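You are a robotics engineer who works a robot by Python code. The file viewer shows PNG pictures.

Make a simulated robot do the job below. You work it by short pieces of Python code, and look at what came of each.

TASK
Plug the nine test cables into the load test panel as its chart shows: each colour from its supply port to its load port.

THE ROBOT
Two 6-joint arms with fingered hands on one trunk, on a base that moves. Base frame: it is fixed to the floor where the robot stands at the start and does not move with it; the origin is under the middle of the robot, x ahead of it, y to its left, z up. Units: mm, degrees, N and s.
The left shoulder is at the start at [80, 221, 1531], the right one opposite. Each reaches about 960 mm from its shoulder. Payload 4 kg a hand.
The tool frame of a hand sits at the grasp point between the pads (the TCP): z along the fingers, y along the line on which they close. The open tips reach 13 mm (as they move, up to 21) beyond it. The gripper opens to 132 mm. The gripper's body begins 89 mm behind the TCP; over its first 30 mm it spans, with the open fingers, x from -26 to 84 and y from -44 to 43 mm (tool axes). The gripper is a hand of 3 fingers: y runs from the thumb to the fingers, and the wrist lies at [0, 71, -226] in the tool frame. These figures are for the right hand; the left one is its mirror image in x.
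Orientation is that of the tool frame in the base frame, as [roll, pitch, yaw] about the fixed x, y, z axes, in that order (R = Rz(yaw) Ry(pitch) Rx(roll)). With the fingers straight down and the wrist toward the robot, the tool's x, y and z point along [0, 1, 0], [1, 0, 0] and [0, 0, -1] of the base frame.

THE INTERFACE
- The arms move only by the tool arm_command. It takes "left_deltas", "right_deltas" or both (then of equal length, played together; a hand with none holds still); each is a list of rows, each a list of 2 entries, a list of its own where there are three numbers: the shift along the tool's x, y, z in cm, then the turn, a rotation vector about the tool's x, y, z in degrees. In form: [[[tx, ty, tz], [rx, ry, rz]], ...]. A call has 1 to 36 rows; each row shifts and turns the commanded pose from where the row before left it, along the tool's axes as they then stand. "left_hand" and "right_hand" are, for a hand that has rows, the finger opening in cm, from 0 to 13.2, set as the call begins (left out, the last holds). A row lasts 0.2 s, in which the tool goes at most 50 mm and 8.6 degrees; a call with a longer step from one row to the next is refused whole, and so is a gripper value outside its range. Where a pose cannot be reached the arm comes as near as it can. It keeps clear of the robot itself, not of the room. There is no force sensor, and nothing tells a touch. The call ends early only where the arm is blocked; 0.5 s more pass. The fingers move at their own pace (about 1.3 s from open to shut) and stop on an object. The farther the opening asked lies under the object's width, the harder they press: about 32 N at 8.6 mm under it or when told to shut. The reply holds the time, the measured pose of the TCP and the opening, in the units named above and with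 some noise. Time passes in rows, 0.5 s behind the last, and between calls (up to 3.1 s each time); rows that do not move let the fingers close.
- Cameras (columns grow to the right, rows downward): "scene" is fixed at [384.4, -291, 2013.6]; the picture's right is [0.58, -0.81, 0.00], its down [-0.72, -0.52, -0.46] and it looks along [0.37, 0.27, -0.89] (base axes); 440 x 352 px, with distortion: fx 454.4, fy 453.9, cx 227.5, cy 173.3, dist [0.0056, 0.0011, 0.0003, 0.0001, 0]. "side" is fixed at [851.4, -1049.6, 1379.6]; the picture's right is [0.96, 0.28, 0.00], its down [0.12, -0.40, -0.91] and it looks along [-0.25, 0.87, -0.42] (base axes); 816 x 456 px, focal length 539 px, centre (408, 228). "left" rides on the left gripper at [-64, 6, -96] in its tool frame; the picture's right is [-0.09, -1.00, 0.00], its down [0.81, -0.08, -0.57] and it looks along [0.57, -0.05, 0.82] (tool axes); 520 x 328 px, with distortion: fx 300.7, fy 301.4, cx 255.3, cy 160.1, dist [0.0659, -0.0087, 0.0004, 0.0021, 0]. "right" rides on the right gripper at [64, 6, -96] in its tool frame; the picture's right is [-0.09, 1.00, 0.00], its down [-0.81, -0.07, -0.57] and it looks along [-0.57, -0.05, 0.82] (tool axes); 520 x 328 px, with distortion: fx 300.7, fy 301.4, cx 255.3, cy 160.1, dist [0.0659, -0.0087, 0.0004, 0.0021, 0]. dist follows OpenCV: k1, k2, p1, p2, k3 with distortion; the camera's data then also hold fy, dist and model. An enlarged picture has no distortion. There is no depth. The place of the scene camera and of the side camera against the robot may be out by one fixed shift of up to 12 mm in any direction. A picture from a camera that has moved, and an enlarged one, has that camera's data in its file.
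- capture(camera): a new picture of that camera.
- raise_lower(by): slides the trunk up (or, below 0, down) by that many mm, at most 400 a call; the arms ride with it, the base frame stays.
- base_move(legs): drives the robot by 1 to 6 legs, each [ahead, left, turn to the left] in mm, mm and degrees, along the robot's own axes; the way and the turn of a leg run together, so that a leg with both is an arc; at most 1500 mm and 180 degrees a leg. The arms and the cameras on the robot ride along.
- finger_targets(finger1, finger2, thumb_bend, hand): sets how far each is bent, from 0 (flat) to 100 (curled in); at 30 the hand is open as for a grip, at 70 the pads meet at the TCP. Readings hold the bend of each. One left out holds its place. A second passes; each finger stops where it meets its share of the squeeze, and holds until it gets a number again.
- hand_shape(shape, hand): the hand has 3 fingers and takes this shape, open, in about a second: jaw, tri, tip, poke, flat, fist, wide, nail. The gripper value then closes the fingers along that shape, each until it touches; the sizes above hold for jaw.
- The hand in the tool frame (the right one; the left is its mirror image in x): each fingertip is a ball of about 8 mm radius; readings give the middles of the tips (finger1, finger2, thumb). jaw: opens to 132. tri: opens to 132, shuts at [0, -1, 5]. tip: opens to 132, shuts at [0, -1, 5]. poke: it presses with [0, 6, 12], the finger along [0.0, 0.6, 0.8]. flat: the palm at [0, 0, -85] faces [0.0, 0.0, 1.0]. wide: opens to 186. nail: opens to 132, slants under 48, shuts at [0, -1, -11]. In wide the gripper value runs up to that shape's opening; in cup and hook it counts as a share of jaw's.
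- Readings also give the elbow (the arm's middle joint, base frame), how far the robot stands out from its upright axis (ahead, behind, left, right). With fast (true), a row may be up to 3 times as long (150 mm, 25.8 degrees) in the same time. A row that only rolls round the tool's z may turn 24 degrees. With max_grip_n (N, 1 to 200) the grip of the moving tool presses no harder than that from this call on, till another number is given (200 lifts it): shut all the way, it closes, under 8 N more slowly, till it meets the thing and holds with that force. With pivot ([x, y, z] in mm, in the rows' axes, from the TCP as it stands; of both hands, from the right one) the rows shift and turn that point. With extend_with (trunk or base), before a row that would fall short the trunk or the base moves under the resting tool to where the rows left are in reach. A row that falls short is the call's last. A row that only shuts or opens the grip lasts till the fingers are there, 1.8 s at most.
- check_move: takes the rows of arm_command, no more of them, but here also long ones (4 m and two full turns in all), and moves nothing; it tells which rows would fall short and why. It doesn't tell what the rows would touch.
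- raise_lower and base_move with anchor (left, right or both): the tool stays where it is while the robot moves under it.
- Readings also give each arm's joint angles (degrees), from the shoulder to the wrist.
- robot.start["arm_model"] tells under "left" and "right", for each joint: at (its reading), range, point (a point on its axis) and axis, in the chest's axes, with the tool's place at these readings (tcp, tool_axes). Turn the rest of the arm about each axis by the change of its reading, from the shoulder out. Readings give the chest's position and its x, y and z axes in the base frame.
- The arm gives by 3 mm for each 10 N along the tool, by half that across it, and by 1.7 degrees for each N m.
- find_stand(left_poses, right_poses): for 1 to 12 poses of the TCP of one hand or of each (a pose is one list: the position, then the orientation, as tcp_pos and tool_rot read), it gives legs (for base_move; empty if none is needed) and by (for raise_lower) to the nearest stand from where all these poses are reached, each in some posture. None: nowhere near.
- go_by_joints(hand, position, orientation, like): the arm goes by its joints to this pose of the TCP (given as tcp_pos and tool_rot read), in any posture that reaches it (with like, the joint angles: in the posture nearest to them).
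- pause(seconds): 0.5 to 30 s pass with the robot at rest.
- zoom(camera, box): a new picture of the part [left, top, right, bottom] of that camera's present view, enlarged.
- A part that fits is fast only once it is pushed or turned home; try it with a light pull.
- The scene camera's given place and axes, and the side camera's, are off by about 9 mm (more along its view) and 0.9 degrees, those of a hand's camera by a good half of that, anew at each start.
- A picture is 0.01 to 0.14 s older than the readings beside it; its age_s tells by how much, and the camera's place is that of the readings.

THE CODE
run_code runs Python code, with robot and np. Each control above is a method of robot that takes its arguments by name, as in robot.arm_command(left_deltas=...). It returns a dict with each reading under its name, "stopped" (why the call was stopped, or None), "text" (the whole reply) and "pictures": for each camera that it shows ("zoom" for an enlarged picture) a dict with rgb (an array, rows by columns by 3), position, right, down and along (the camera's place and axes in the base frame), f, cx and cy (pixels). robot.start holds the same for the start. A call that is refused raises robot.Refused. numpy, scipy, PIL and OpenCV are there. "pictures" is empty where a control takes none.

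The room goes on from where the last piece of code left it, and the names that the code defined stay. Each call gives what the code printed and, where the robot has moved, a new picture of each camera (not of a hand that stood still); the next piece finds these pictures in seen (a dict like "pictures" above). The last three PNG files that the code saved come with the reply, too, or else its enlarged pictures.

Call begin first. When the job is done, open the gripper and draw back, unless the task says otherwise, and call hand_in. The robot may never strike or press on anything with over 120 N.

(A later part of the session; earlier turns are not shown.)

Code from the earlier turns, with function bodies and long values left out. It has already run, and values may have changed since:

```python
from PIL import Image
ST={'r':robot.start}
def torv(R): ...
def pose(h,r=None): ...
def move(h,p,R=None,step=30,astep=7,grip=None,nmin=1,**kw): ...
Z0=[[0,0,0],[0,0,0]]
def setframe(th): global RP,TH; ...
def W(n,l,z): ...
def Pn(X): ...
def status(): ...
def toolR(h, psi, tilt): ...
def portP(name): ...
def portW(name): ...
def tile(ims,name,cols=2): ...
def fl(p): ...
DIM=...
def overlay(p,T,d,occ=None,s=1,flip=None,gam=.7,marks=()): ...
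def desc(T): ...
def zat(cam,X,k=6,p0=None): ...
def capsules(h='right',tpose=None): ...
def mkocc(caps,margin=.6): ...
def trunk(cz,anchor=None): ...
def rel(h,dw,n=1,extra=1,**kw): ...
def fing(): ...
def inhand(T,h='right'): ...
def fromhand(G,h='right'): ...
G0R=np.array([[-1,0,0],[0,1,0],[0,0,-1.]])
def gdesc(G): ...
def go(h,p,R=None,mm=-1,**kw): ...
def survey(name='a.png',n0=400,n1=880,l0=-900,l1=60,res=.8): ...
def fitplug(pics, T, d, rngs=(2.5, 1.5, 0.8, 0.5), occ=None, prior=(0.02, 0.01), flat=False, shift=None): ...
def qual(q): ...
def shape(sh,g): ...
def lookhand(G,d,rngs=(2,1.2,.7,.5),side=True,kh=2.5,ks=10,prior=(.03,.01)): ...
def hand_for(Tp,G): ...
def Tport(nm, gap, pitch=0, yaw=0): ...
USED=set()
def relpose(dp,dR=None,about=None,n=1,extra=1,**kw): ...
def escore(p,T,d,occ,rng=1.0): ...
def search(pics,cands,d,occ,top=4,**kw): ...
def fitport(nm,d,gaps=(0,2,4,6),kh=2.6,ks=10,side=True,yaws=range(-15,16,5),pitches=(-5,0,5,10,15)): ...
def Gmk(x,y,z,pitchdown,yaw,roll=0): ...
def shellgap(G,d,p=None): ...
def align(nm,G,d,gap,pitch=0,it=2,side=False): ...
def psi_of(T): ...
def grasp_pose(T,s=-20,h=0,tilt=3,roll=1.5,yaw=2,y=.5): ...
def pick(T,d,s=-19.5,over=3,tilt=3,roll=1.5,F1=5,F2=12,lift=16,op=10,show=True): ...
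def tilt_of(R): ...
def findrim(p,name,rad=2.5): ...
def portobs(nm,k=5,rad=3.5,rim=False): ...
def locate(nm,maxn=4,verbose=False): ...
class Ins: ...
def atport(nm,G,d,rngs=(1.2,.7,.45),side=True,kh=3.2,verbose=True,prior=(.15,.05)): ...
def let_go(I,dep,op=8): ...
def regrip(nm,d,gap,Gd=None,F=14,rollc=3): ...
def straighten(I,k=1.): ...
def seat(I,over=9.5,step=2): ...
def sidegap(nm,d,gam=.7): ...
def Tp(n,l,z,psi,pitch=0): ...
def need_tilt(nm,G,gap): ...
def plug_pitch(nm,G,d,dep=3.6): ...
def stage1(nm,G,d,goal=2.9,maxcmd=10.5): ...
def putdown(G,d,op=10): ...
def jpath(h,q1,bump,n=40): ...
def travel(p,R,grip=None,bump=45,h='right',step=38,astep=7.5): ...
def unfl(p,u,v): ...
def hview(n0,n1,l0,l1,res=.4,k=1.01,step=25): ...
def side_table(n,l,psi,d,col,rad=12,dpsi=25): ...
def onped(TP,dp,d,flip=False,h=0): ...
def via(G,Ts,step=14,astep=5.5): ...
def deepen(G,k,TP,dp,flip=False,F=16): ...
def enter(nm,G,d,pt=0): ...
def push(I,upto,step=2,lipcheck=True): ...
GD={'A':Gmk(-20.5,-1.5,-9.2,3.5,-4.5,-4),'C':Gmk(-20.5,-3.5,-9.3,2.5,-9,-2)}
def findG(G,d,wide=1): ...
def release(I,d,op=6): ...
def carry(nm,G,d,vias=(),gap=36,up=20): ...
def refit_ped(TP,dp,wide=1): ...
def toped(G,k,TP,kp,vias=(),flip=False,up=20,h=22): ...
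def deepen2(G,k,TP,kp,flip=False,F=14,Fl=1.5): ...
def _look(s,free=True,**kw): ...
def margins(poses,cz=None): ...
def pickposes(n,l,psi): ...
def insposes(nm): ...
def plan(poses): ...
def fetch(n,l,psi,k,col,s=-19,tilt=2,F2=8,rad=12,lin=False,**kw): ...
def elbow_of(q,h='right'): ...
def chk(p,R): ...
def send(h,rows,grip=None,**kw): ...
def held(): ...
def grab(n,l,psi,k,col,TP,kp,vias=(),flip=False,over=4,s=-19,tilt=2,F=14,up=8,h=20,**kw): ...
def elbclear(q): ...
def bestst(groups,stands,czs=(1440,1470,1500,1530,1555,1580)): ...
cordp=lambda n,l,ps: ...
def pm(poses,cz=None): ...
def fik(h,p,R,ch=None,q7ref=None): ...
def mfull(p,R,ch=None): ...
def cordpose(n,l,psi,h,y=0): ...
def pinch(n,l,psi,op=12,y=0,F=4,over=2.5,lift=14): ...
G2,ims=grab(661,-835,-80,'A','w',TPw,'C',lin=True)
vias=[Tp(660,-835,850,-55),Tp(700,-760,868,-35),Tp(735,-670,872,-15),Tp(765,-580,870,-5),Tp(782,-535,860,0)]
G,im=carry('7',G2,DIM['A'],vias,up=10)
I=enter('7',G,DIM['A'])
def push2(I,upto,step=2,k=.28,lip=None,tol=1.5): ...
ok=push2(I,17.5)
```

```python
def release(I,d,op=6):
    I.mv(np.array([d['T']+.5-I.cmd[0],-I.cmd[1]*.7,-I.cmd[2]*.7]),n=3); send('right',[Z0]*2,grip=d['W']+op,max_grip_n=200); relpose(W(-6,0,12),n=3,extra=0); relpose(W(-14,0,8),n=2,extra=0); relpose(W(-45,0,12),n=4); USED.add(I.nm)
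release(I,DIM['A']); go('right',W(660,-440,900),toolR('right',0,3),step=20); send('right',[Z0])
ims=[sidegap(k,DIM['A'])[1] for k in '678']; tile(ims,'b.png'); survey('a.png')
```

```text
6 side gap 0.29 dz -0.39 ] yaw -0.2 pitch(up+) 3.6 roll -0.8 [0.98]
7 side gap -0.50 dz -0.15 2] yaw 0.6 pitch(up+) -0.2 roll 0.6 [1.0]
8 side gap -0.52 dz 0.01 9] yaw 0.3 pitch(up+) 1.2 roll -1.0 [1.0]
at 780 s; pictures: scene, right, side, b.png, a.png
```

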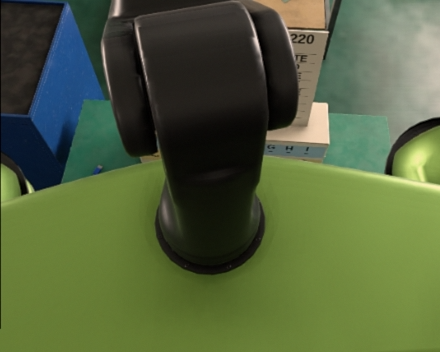

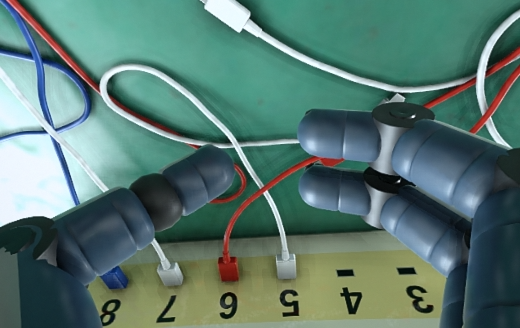

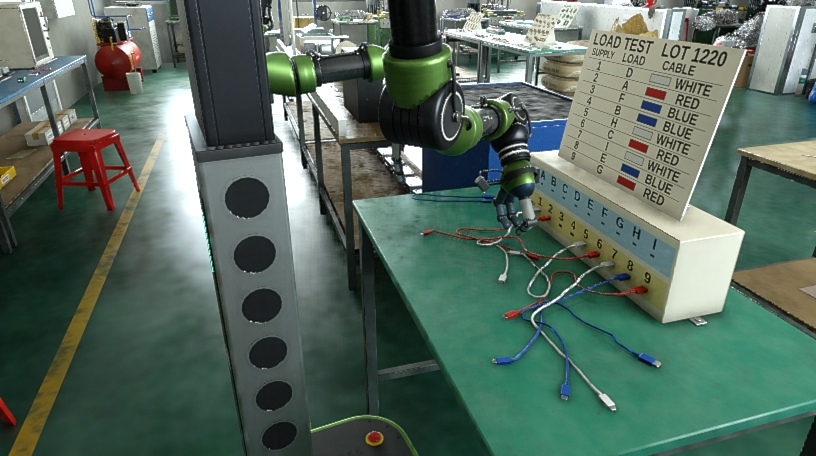

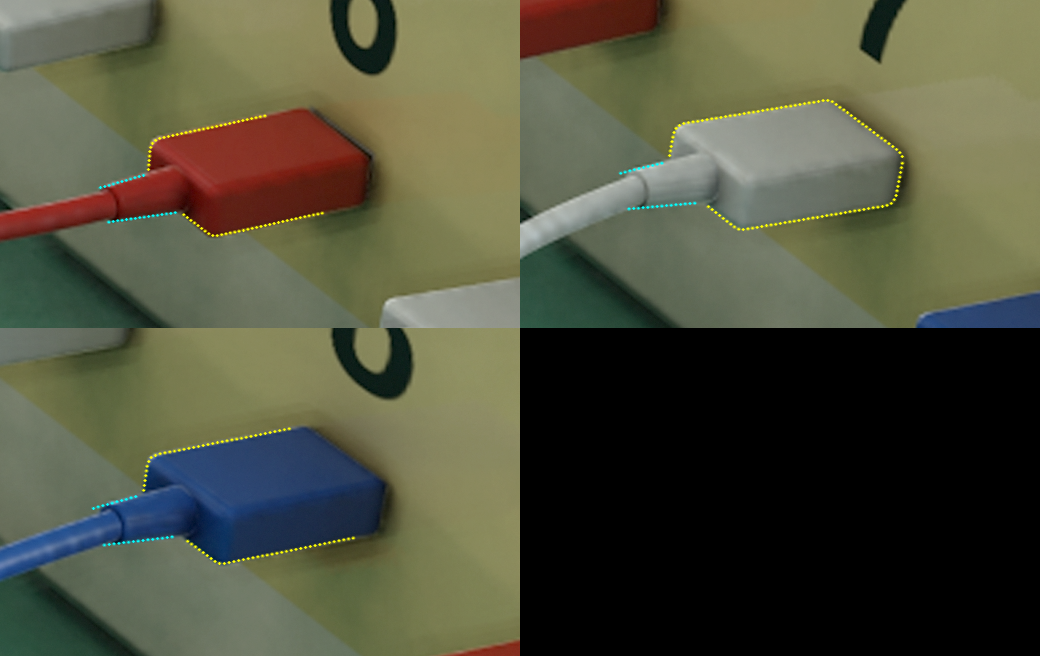

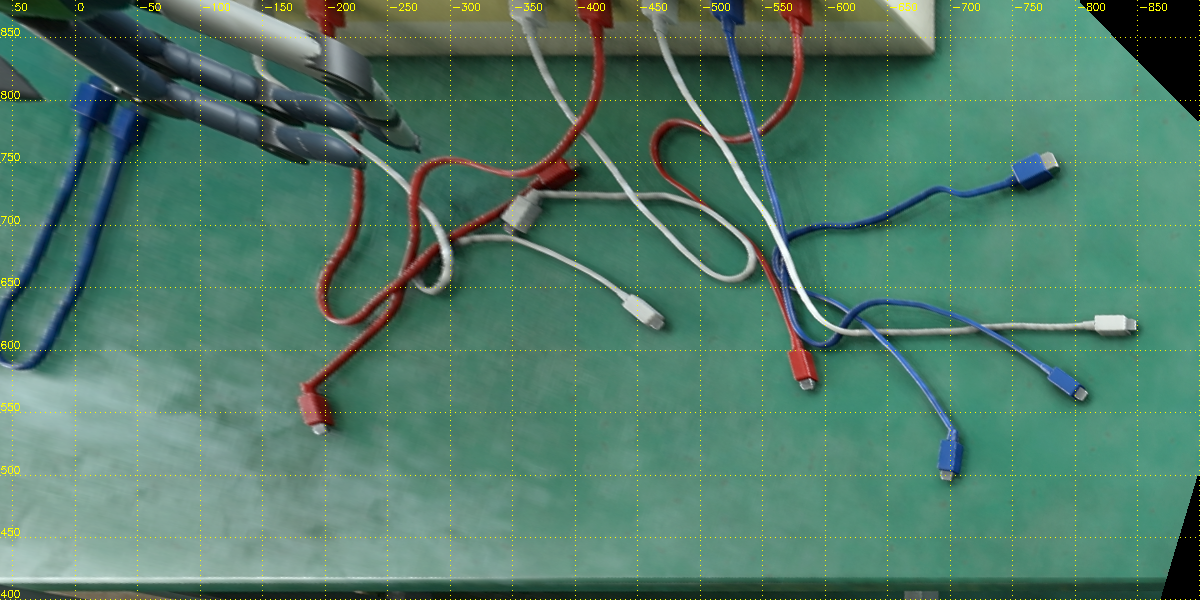

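```python
ims=[]
for k in '5669':
    ims.append(sidegap(k,DIM['A'])[1])
tile(ims,'b.png')
go('right',W(760,-482,905),toolR('right',0,3),step=20,grip=60); send('right',[Z0])
tile([fl(zat('right',portW(k)+W(-10,0,0),5)) for k in '5678'],'a.png')
```

```text
5 side gap -0.36 dz -0.41 92] yaw 0.2 pitch(up+) 3.6 roll 0.1 [0.97]
6 side gap 0.29 dz -0.40 ] yaw -0.2 pitch(up+) 3.6 roll -0.8 [0.98]
6 side gap 0.29 dz -0.39 ] yaw -0.2 pitch(up+) 3.6 roll -0.8 [0.98]
9 side gap -0.34 dz -0.39 ] yaw -0.1 pitch(up+) 1.6 roll -1.5 [0.98]
at 782 s; pictures: scene, right, side, b.png, a.png
```

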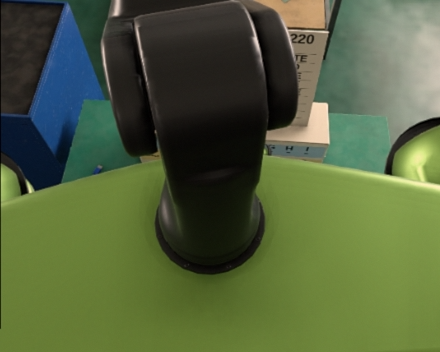

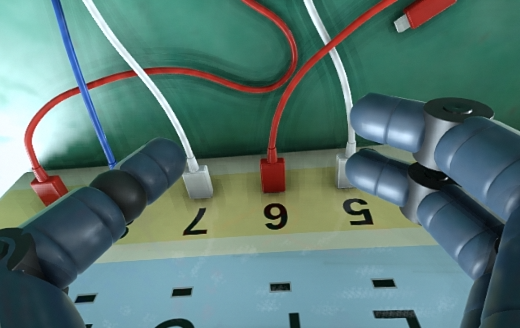

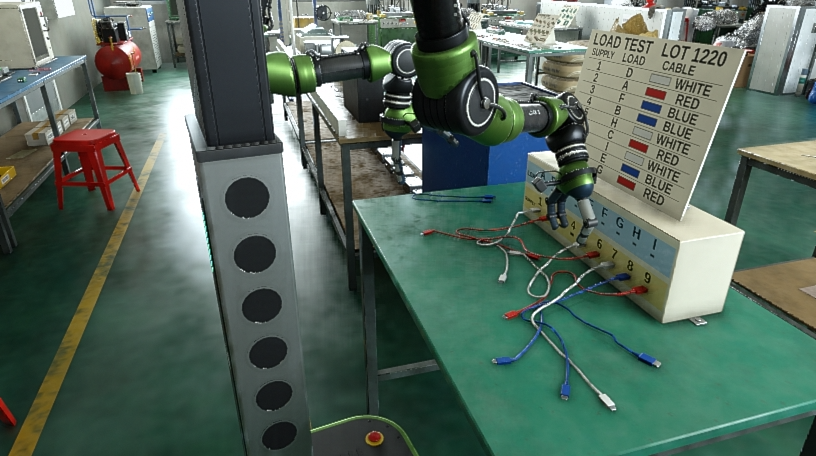

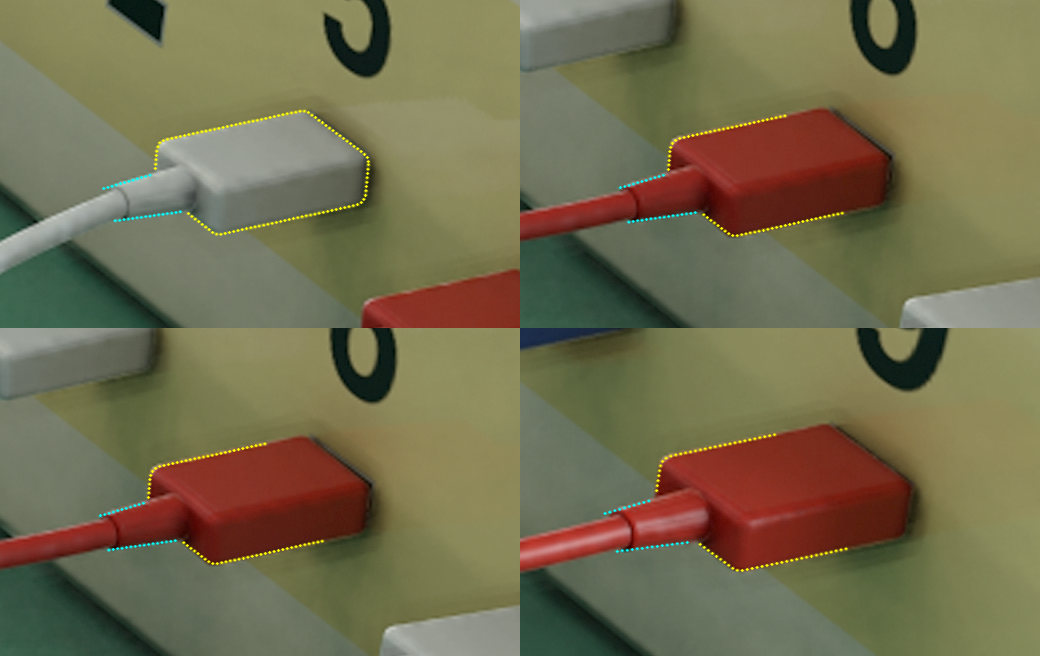

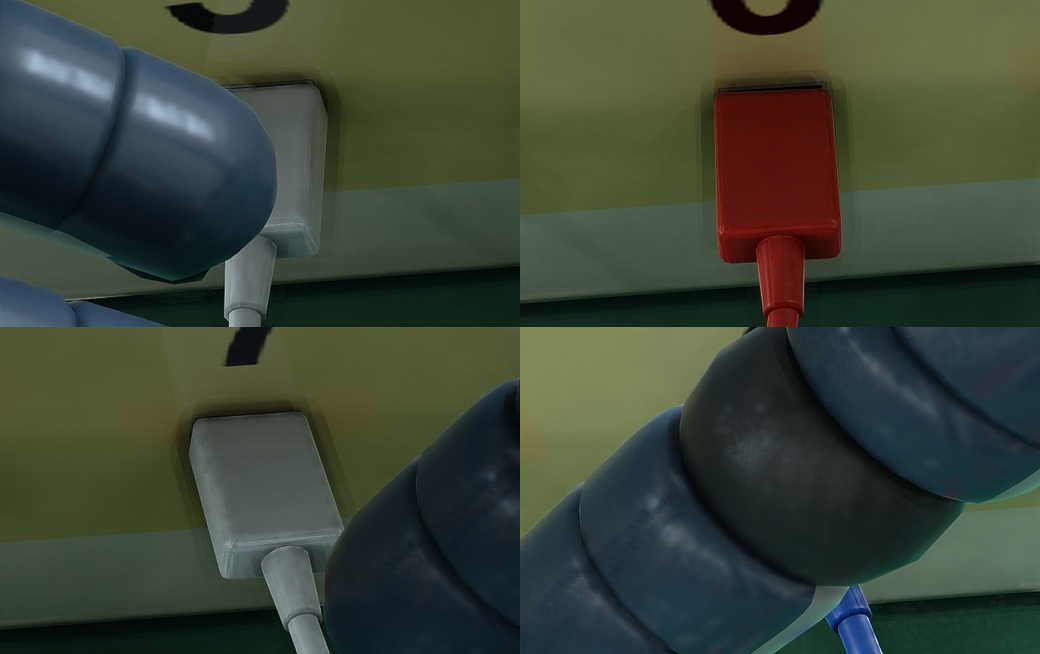

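```python
def fitseated(nm,d,k=3,gaps=(-.3,1)):
    dd=dict(d,T=.2,tl=.1); p=zat('right',portW(nm)+W(-14,0,0),k); oc=mkocc(capsules())
    c=[(Tport(nm,g)[0]+W(0,a,b),Tport(nm,0,pt)[1]) for g in gaps for a in(-1.3,0,1.3) for b in (-1,0,1) for pt in (0,3)]
    T,_,q=search([p],c,dd,oc,top=4,prior=(.3,.08)); print(nm,'front-port',(Pn(T[0])-portP(nm)).round(1),desc(T)[-35:],qual(q),gdesc(inhand(T))); return T,overlay(p,T,dd,oc)
def reseat_go(nm,d,Gd,op=5):
    shape('nail',d['W']+op); p,R=hand_for(Tport(nm,0),Gd)
    go('right',p+W(-25,0,35),R,step=15); go('right',p+W(-4,0,16),R,step=8); send('right',[Z0]); T,i0=fitseated(nm,d)
    T=(T[0],RP); p,R=hand_for(T,Gd); go('right',p,R,step=4); send('right',[Z0]); T,i1=fitseated(nm,d)
    return T,[i0,i1,zat('side',portW(nm)+W(-15,20,5),6)['rgb'][64:392,148:668]]
T,ims=reseat_go('6',DIM['A'],Gmk(-20.5,-1.8,-7.5,6,-3,-7))
tile(ims,'a.png')
```

```text
6 front-port [ 1.3  0.2 -2.4] 8] yaw -1.2 pitch(up+) 5.0 roll 1.3 [1.0] inhand [-24.84  -3.52  13.35] rot(roll,pitch,yaw in plug axes) [-5.85  1.09 -3.8 ]
6 front-port [ 2.2  0.7 -1.3]  ] yaw -1.0 pitch(up+) 4.5 roll 0.7 [0.99] inhand [-20.63  -1.88  -7.62] rot(roll,pitch,yaw in plug axes) [-6.49  1.69 -3.75]
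at 788 s; pictures: scene, right, side, a.png
```

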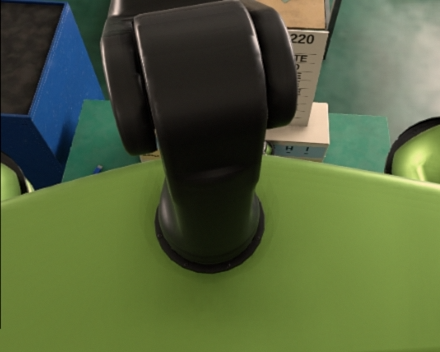

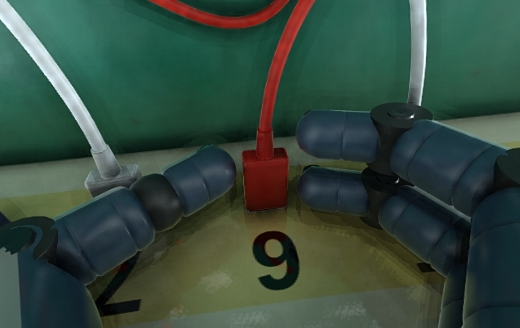

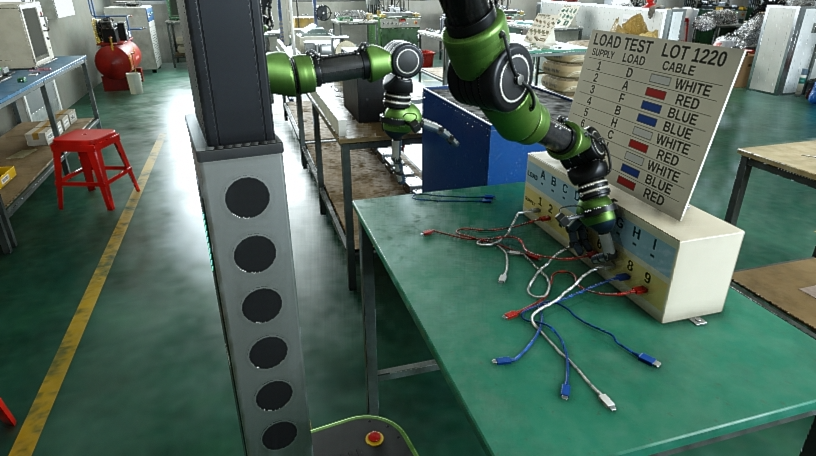

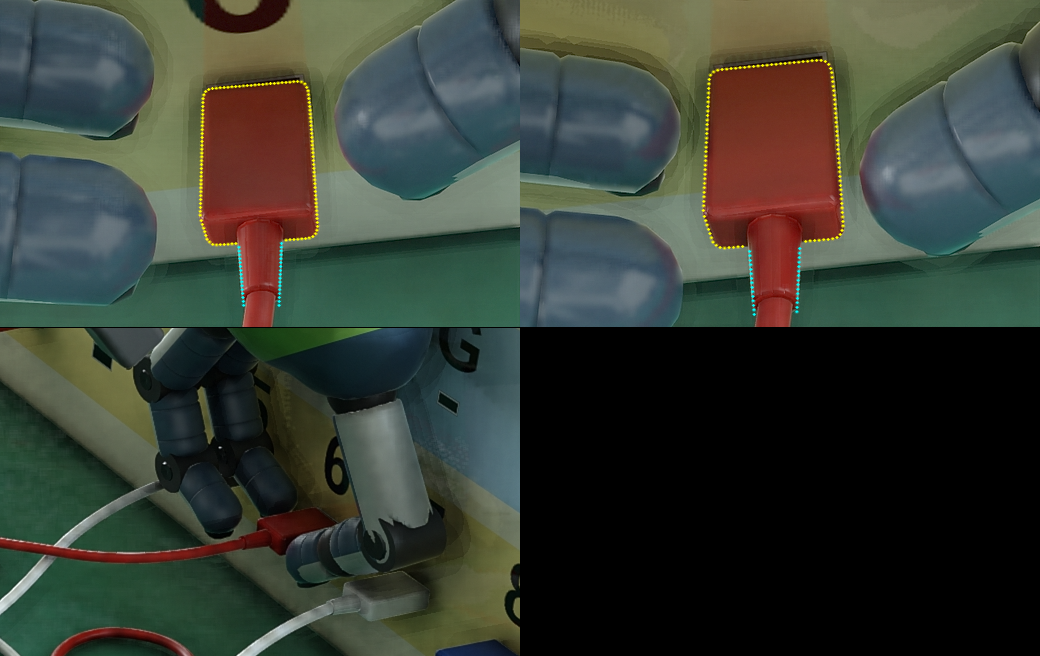

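```python
send('right',[Z0],grip=0,max_grip_n=5); send('right',[Z0]*2,grip=0,max_grip_n=12); print(fing())
ims=[]
def lk(nm,d):
    dd=dict(d,T=.2,tl=.1); global Gc
    T=fromhand(Gc); p=zat('right',T[0]+T[1]@[-11,0,0],3.2); oc=mkocc(capsules())
    T,_,q=fitplug([p],T,dd,(2,1,.5),occ=oc,prior=(.1,.03)); Gc=inhand(T); print(desc(T)[-35:],gdesc(Gc),qual(q)); return fl(zat('right',T[0]+T[1]@[-6,0,0],5))
Gc=inhand(T); ims.append(lk('6',DIM['A']))
for dp in ([2,0,1.0],[2.5,0,.6],[2,0,0]):
    relpose(W(*dp)); ims.append(lk('6',DIM['A']))
tile(ims,'a.png')
```

```text
w 10.3 tips [[11.7, 9.6, -11.6], [-12.5, 13.7, -10.5], [0.2, -14.3, -13.2]]
] yaw -1.5 pitch(up+) 2.8 roll -1.4 inhand [-20.56  -1.53  -8.7 ] rot(roll,pitch,yaw in plug axes) [-8.63  3.35 -4.14] [0.95]
] yaw -1.5 pitch(up+) 1.9 roll -1.2 inhand [-20.03  -1.61  -8.65] rot(roll,pitch,yaw in plug axes) [-8.24  4.21 -4.16] [0.96]
] yaw -0.8 pitch(up+) 1.3 roll -0.8 inhand [-19.65  -1.26  -8.49] rot(roll,pitch,yaw in plug axes) [-8.04  4.73 -3.53] [0.96]
] yaw -1.0 pitch(up+) 1.8 roll -1.2 inhand [-19.46  -1.24  -8.64] rot(roll,pitch,yaw in plug axes) [-8.57  4.09 -3.64] [0.98]
at 792 s; pictures: scene, right, side, a.png
```

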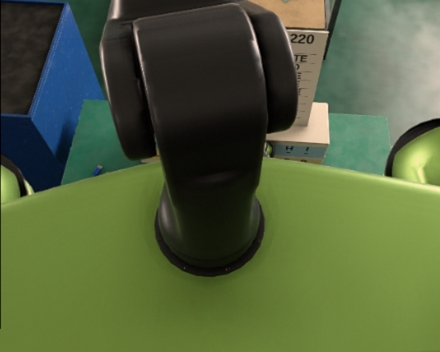

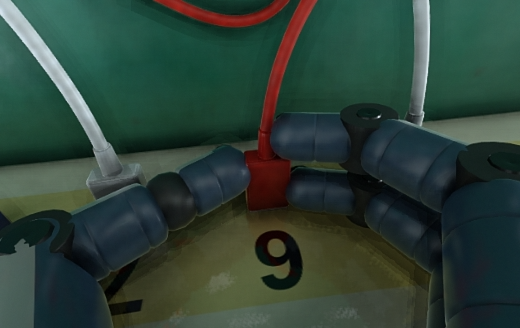

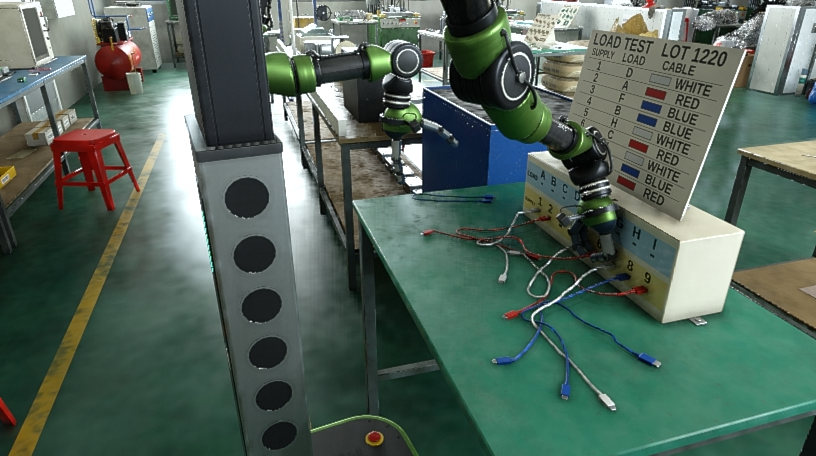

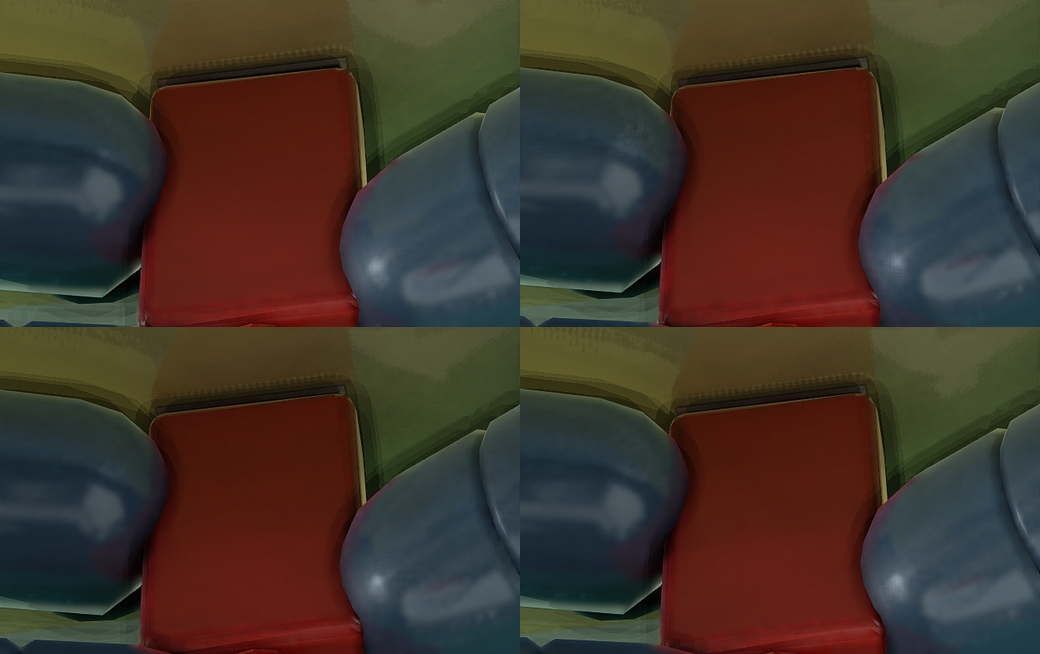

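```python
ims=[]
for dp in ([2,0,.4],[2,0,.3],[1.5,0,0]):
    relpose(W(*dp)); ims.append(lk('6',DIM['A']))
    if Gc[0][0]>-18: break
tile(ims,'a.png')
```

```text
] yaw -0.7 pitch(up+) 1.2 roll -1.0 inhand [-19.2   -1.18  -8.58] rot(roll,pitch,yaw in plug axes) [-8.35  4.44 -3.44] [0.98]
] yaw -0.1 pitch(up+) 0.6 roll -0.7 inhand [-18.85  -0.88  -8.46] rot(roll,pitch,yaw in plug axes) [-8.12  4.93 -2.92] [0.94]
] yaw 0.1 pitch(up+) -0.3 roll -0.8 inhand [-17.97  -0.67  -8.45] rot(roll,pitch,yaw in plug axes) [-7.89  6.   -2.81] [1.0]
at 794 s; pictures: scene, side, a.png
```

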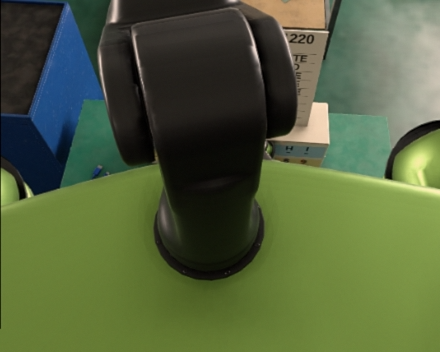

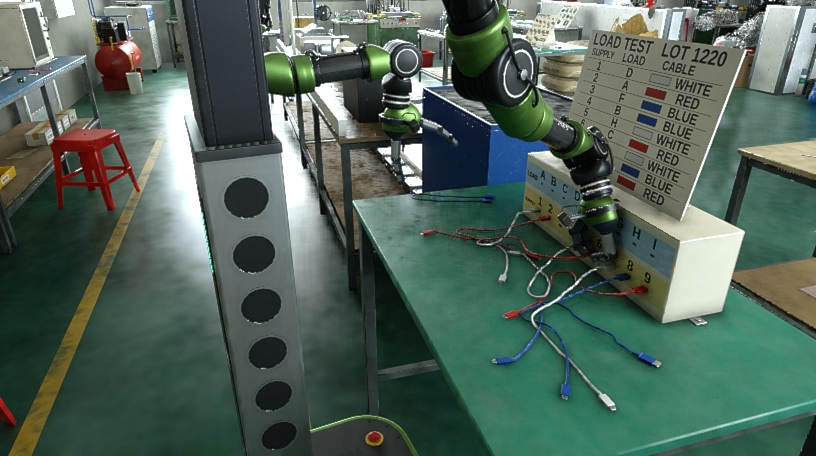

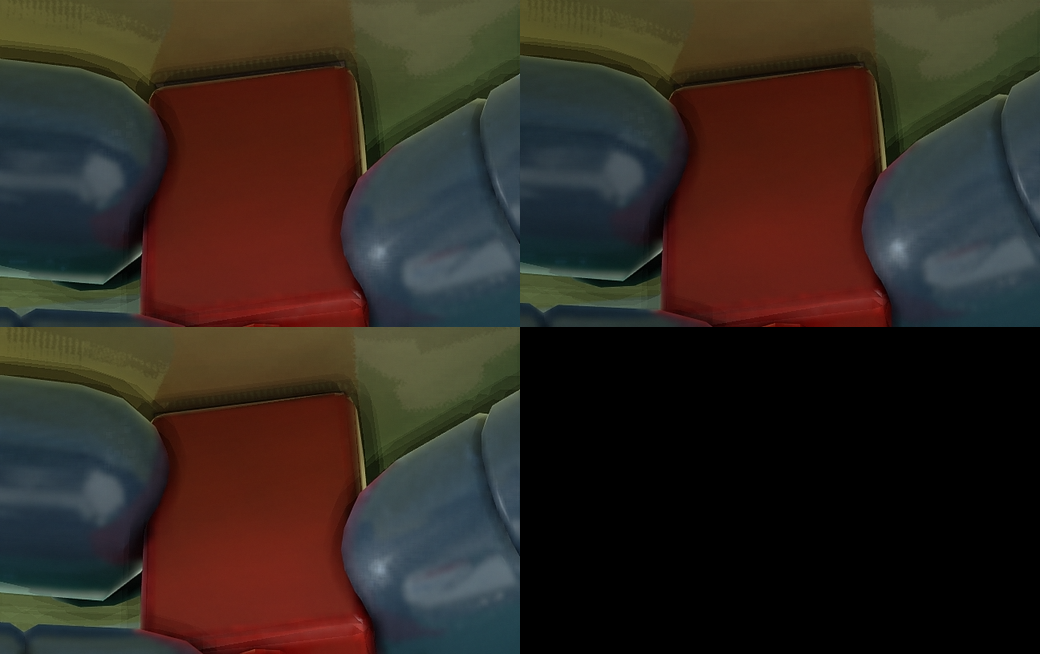

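```python
relpose(W(-9.5,0,-1),n=3); send('right',[Z0]*2,grip=21,max_grip_n=200); relpose(W(-6,0,12),n=3,extra=0); relpose(W(-14,0,8),n=2,extra=0); relpose(W(-45,0,12),n=4)
go('right',W(640,-420,900),toolR('right',0,3),step=20); send('right',[Z0])
ims=[sidegap(k,DIM['A'])[1] for k in '5679']; tile(ims,'b.png')
p=zat('side',W(630,-620,803),5); Image.fromarray(p['rgb']).save('a.png')
```

```text
5 side gap -0.34 dz -0.41 7 ] yaw 0.3 pitch(up+) 3.5 roll 0.2 [0.98]
6 side gap -0.65 dz -0.10 ] yaw -0.4 pitch(up+) 0.8 roll -1.8 [1.0]
7 side gap -0.47 dz -0.36 5] yaw 0.5 pitch(up+) 2.4 roll -0.3 [0.99]
9 side gap -0.35 dz -0.38 ] yaw -0.1 pitch(up+) 1.7 roll -1.5 [0.98]
at 801 s; pictures: scene, right, side, b.png, a.png
```

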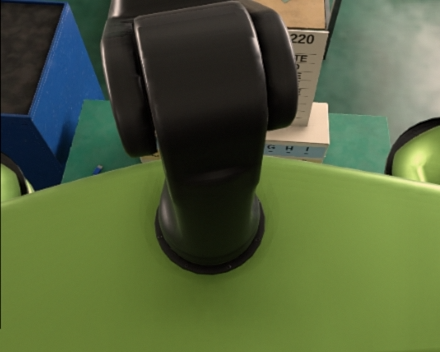

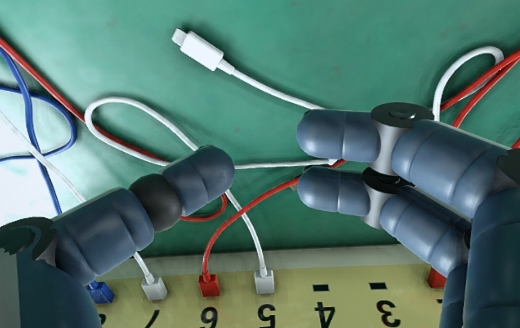

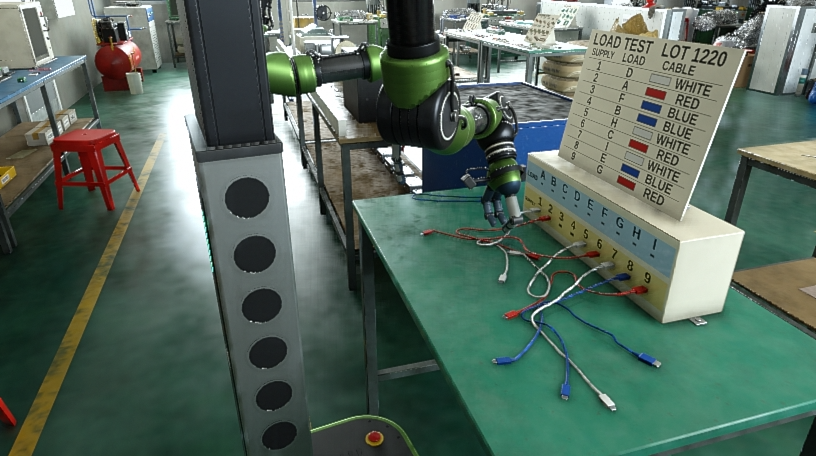

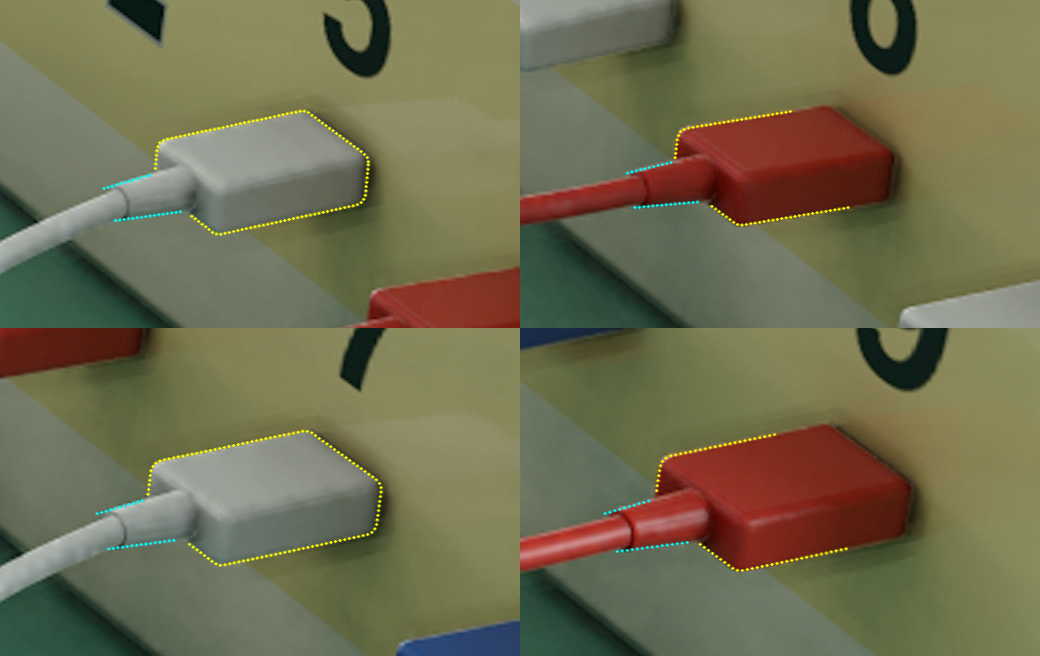

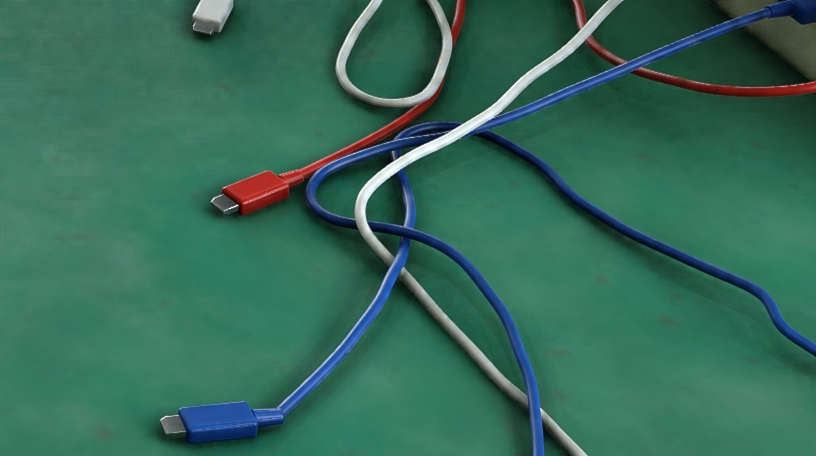

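```python
go('right',W(630,-350,890),toolR('right',0,0),step=20,grip=110); send('right',[Z0])
Image.fromarray(hview(580,820,-500,-200,res=.25,step=20)).save('a.png')
status(); print(Pn(pose('left')[0]))
```

```text
Traceback (most recent call last):
  File "code139", line 1, in <module>
    go('right',W(630,-350,890),toolR('right',0,0),step=20,grip=110); send('right',[Z0])
    ~~^^^^^^^^^^^^^^^^^^^^^^^^^^^^^^^^^^^^^^^^^^^^^^^^^^^^^^^^^^^^^
  File "code33", line 12, in go
    if m<mm: raise RuntimeError('UNREACHABLE margin %.1f q %s'%(m,q.round()))
             ^^^^^^^^^^^^^^^^^^^^^^^^^^^^^^^^^^^^^^^^^^^^^^^^^^^^^^^^^^^^^^^^
RuntimeError: UNREACHABLE margin -6.5 q [ -45.   14.    0.   65.  -25. -111.  -40.]
at 801 s; pictures: none, as the robot has not moved
```

```python
for nm in ['3','4','E','F','G','H','I']:
    print(nm,{cz:min(pm(insposes(nm),cz)) for cz in (1440,1470,1500,1530,1570)})
print(chk(W(630,-350,890),toolR('right',0,0))[:200])
p,R=insposes('3')[0]; print(fik('right',p,R)[0].round(),elbow_of(fik('right',p,R)[0]),chk(p,R)[:300])
groups={'B3A':[pickposes(743,-760,-72)],'pW3C':[pickposes(622,-826,-90)],'S3':[insposes('3')],'I':[insposes('I')],'E':[insposes('E')],'B2C':[pickposes(577,-785,-125)],'B3C':[pickposes(520,-700,175)],'R3C':[pickposes(595,-580,-165)],'W1C':[pickposes(635,-450,-141)]}
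bestst(groups,[(245,-435,7.5),(260,-400,15),(270,-400,25),(275,-380,20),(248,-334,34)])
```

```text
3 {1440: 5, 1470: 0, 1500: -13, 1530: -22, 1570: -35}
4 {1440: 5, 1470: 9, 1500: 4, 1530: -10, 1570: -23}
E {1440: -3, 1470: 1, 1500: 4, 1530: 8, 1570: 11}
F {1440: -1, 1470: 3, 1500: 6, 1530: 10, 1570: 15}
G {1440: 2, 1470: 5, 1500: 9, 1530: 13, 1570: 18}
H {1440: 5, 1470: 9, 1500: 13, 1530: 16, 1570: 21}
I {1440: 9, 1470: 13, 1500: 17, 1530: 20, 1570: 22}
every row is in reach
right fingertips at the last pose, as now bent (base frame): [[700.0, 49.0, 902.0], [720.0, 62.0, 902.0], [731.0, 23.0, 903.0]]
[-36.  43.   0.  12. -33. -81. -36.] [ 303.72  -52.82 -248.9 ] right hand would fall short: row 6 (row 6: the arm is stretched; short by 15.0 mm and 0.0 degrees; the last pose is in reach with the trunk moved by -100.0 mm; with extend_with the robot looks for a place from which the rows are in reach)
right fingertips at the last pose, as now bent (base frame): 
(245, -435, 7.5) B3A 3@1530/0 | pW3C 7@1580/0 | S3 5@1440/0 | I 23@1555/0 | E 12@1555/0 | B2C 1@1580/0 | B3C -23@1580/0 | R3C 18@1580/0 | W1C 18@1555/0
(260, -400, 15) B3A 8@1555/0 | pW3C 10@1580/0 | S3 9@1500/0 | I 25@1555/0 | E 14@1580/0 | B2C 2@1580/0 | B3C -35@1580/0 | R3C -2@1580/0 | W1C 20@1580/0
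(270, -400, 25) B3A 9@1555/0 | pW3C 13@1580/0 | S3 11@1530/0 | I 17@1470/0 | E 12@1580/0 | B2C 3@1580/0 | B3C -39@1580/0 | R3C -31@1580/0 | W1C 16@1580/0
(275, -380, 20) B3A 10@1555/0 | pW3C 13@1580/0 | S3 12@1530/0 | I 20@1580/0 | E 14@1580/0 | B2C 3@1580/0 | B3C -32@1580/0 | R3C -22@1580/0 | W1C 19@1580/0
(248, -334, 34) B3A 12@1530/0 | pW3C 12@1530/0 | S3 18@1555/0 | I 21@1440/0 | E 21@1580/0 | B2C 7@1580/0 | B3C -9@1580/0 | R3C -17@1580/0 | W1C -4@1580/0
at 801 s; pictures: scene, side
```

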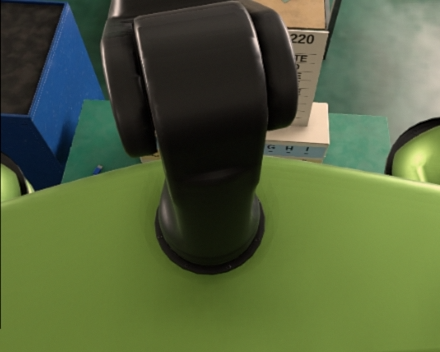

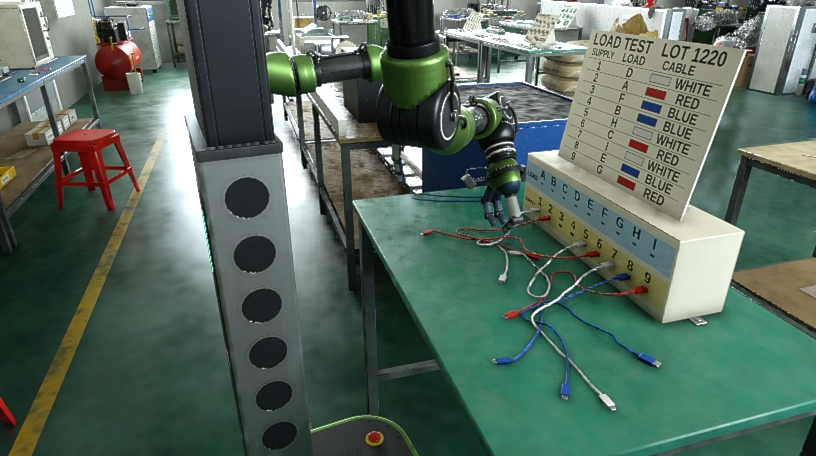

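```python
TB2,i1=side_table(573,-790,-125,DIM['C'],'b'); TB3,i2=side_table(515,-700,175,DIM['C'],'b')
Gs=Gmk(-19,-3,-4.5,2,-7,1.5)
for nm,TP_,fl_ in (('B2',TB2,False),('B2f',TB2,True),('B3f',TB3,True)):
    ps=[hand_for(onped(TP_,DIM['C'],DIM['C'],fl_,h=h),g) for h in (0,22) for g in (Gs,GD['C'])]
    print(nm,{cz:pm(ps,cz) for cz in (1540,1585)})
print({cz:pm(pickposes(622,-826,-90),cz) for cz in (1540,1570,1585)})
tile([i1,i2],'a.png')
```

```text
side coarse 0.80 pos [ 566.2  -803.47  803.35] yaw -126.4 pitch(up+) -0.1 roll 0.0 [0.87]
side coarse 0.61 pos [ 502.4  -699.68  803.35] yaw 171.9 pitch(up+) 0.1 roll 0.0 [0.91]
B2 {1540: [1, 4, -3, 0], 1585: [10, 13, 5, 8]}
B2f {1540: [-37, -31, -42, -36], 1585: [-26, -19, -32, -26]}
B3f {1540: [24, 14, 24, 14], 1585: [24, 16, 24, 15]}
{1540: [9, 0], 1570: [15, 6], 1585: [12, 8]}
at 801 s; pictures: a.png
```

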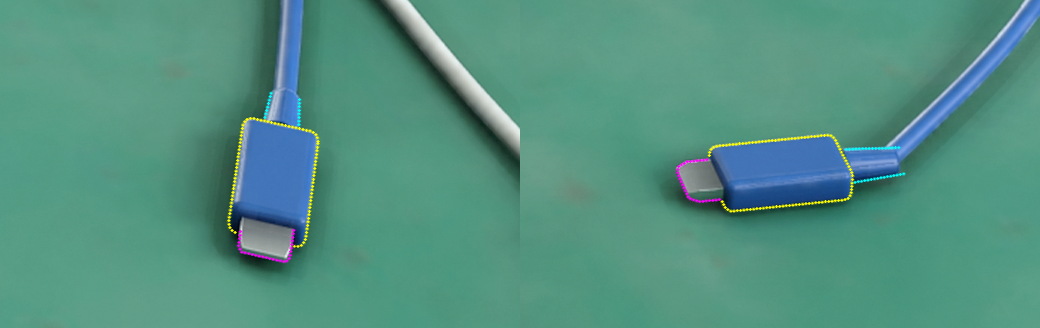

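```python
GD['C']=Gmk(-20.5,-3.5,-9.0,5.5,-8,-3); GD['A']=(GD['A'][0],Gmk(0,0,0,5,-4,-4)[1])
def deepen2(G,k,TP,kp,flip=False,F=14,Fl=1.5):
    d,dp=DIM[k],DIM[kp]; go('right',*hand_for(onped(TP,dp,d,flip,h=5),G),step=6); send('right',[Z0])
    go('right',*hand_for(onped(TP,dp,d,flip,h=-.8),G),step=3); send('right',[Z0]*2,grip=0,max_grip_n=Fl)
    g=GD[k]; w=torv(G0R.T@g[1]); Gd=Gmk(G[0][0]-.3,G[0][1],g[0][2],w[1],torv(G0R.T@G[1])[2],w[0])
    go('right',*hand_for(onped(TP,dp,d,flip,h=-.8),Gd),step=1.5,astep=1.5); send('right',[Z0])
    G1,q,i0=findG(Gd,d,1)
    if q>.7 and G1[0][2]>g[0][2]+1.2: rel('right',[0,0,-min(1.3,G1[0][2]-g[0][2])],n=2)
    send('right',[Z0]*2,grip=0,max_grip_n=6); rel('right',[0,0,16],n=3); send('right',[Z0]*2,grip=0,max_grip_n=F)
    G,q,i1=findG(G1 if q>.7 else Gd,d,1); return G,q,[i0,i1]
trunk(1585)
go('right',W(660,-620,900),toolR('right',-25,1),step=28); go('right',W(630,-780,860),toolR('right',-65,1),step=25)
G2,ims=grab(622,-832,-92,'C','w',TB2,'C',s=-20,tilt=1.5,over=4.5,lin=True,F=12)
tile(ims,'a.png')
```

```text
coarse 0.96 pos [ 620.07 -842.    803.36] yaw -89.8 pitch(up+) 0.0 roll -0.0 [1.0]
down [ 619.46 -821.79  797.6 ] inhand [-21.43  -1.22  -5.22] rot(roll,pitch,yaw in plug axes) [ 1.65  1.38 -1.91] [1.0]
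w 7.2 tips [[12.3, 8.8, -11.7], [-12.3, 9.8, -10.2], [0.0, -12.7, -13.7]]
t814.1 pos [ 616.6  -841.39  802.82] yaw -95.8 pitch(up+) -0.9 roll 0.4 | inhand [-20.92  -4.02  -6.05] rot(roll,pitch,yaw in plug axes) [ 2.03  2.51 -7.9 ] sh [0. 0. 0.] [1.0]
t815.1 pos [ 616.54 -840.73  815.46] yaw -96.6 pitch(up+) -0.4 roll -0.2 | inhand [-20.84  -4.19  -5.  ] rot(roll,pitch,yaw in plug axes) [ 1.28  2.02 -8.69] sh [0. 0. 0.] [0.93]
HELD w 6.0 tips [[12.3, 8.8, -11.7], [-12.1, 10.3, -9.8], [-0.3, -12.5, -12.3]]
inhand [-20.4   -5.52  -1.81] rot(roll,pitch,yaw in plug axes) [ 0.24  4.98 -6.33] [0.4] w 0.2 tips [[11.4, 3.2, -10.8], [-12.4, 3.4, -10.6], [0.3, -6.4, -13.6]]
ped pos [ 569.43 -802.64  803.35] yaw -127.6 pitch(up+) 0.0 roll 0.0 moved [-2.6  2.1 -0. ] [0.97] (41, 41)
LOST before pedestal
at 820 s; pictures: scene, right, left, side, a.png
```

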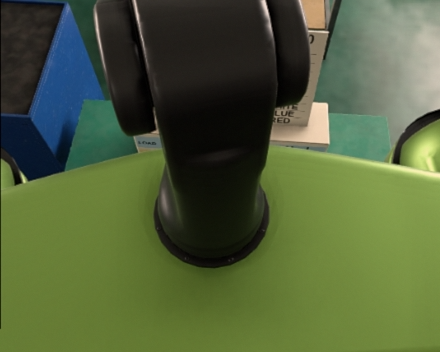

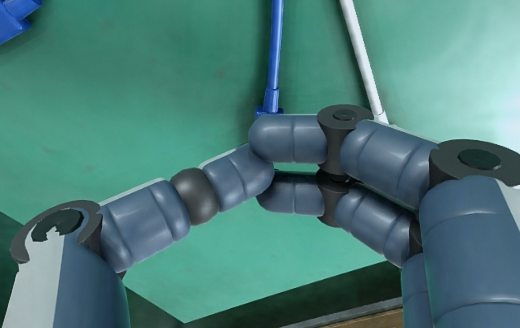

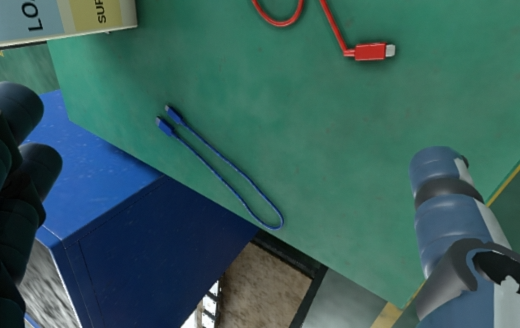

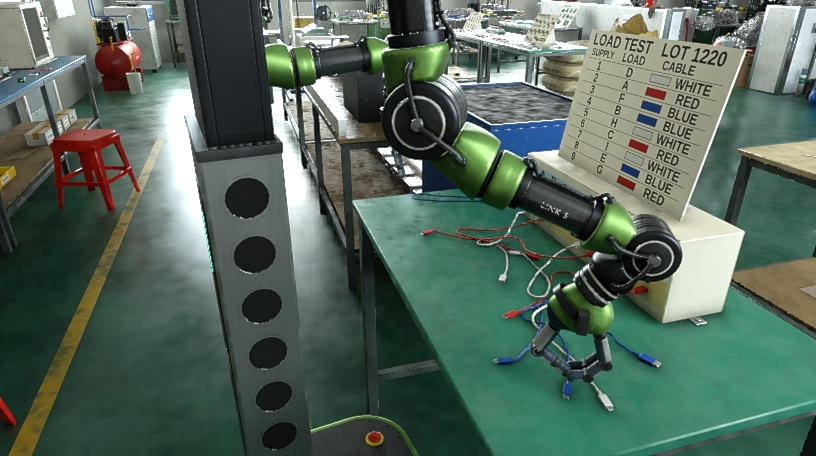

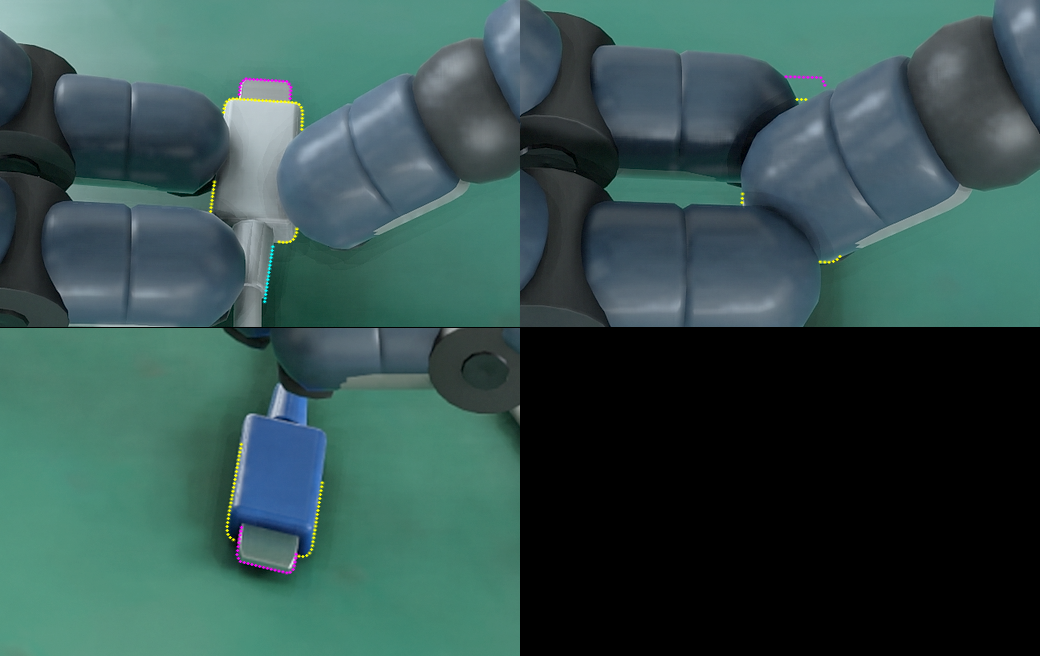

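```python
def pick(T,d,s=-19.5,over=3,tilt=3,roll=1.5,F1=5,F2=12,lift=16,op=10,show=True,y=.5,yaw=2):
    shape('nail',d['W']+op)
    p,R=grasp_pose(T,s,16,tilt,roll,yaw,y); go('right',p,R,step=12); send('right',[Z0])
    pc=zat('right',T[0]+T[1]@[-12,0,0],2.5); occ=mkocc(capsules()); T2,_,q=fitplug([pc],T,d,(2.5,1.2,.6),occ=occ,flat=1); ims=[overlay(pc,T2,d,occ)]
    if qual(q)[0]>.6: T=T2
    else: print('refit poor',qual(q)); return None,None,ims
    p,R=grasp_pose(T,s,-over,tilt,roll,yaw,y); move('right',p,R,step=5); send('right',[Z0])
    for it in range(3):
        pc=zat('right',T[0]+T[1]@[-12,0,0],2.5); T,_,q=fitplug([pc],T,d,(2,1,.5),occ=mkocc(capsules()),flat=.3); G=inhand(T); print('down',Pn(pose('right')[0]),gdesc(G),qual(q))
        ex=G[0][0]-s; ey=G[0][1]+1.3
        if it==2 or qual(q)[0]<.7 or (abs(ex)<.9 and abs(ey)<1.3): break
        dv=pose('right')[1]@np.array([ex,ey,0]); dv[2]=0; p=p+dv*.9; move('right',p+[0,0,over+1.5],R,step=5); move('right',p,R,step=3); send('right',[Z0])
    send('right',[Z0],grip=0,max_grip_n=F1); send('right',[Z0]*3); print(fing())
    T,G,i1,q=lookhand(G,d,rngs=(3,2,1,.5),side=False); ims+=i1
    rel('right',[0,0,lift],n=2)
    T,G,i2,q=lookhand(G,d,side=False)
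    if ST['r']['right_grip_width']>2 and q[0]>.6 and F2:
        send('right',[Z0]*2,grip=0,max_grip_n=F2); print(fing()); T,G,i2,q=lookhand(G,d)
    ims+=i2; ok=ST['r']['right_grip_width']>2 and q[0]>.6
    print('HELD' if ok else 'NOT HELD',fing())
    return (T if ok else None),G,ims
send('right',[Z0],grip=26,max_grip_n=200); go('right',W(610,-800,845),toolR('right',-95,1),step=15); send('right',[Z0])
TW,i0=side_table(618,-830,-95,DIM['C'],'w',rad=20); TB2,i1=side_table(576,-793,-127,DIM['C'],'b')
tile([i0,i1],'a.png')
```

```text
side coarse 0.87 pos [ 615.74 -842.3   803.35] yaw -98.7 pitch(up+) -0.0 roll 0.1 [0.92]
side coarse 0.81 pos [ 569.53 -802.72  803.35] yaw -126.9 pitch(up+) -0.1 roll 0.0 [0.85]
at 824 s; pictures: scene, right, side, a.png
```

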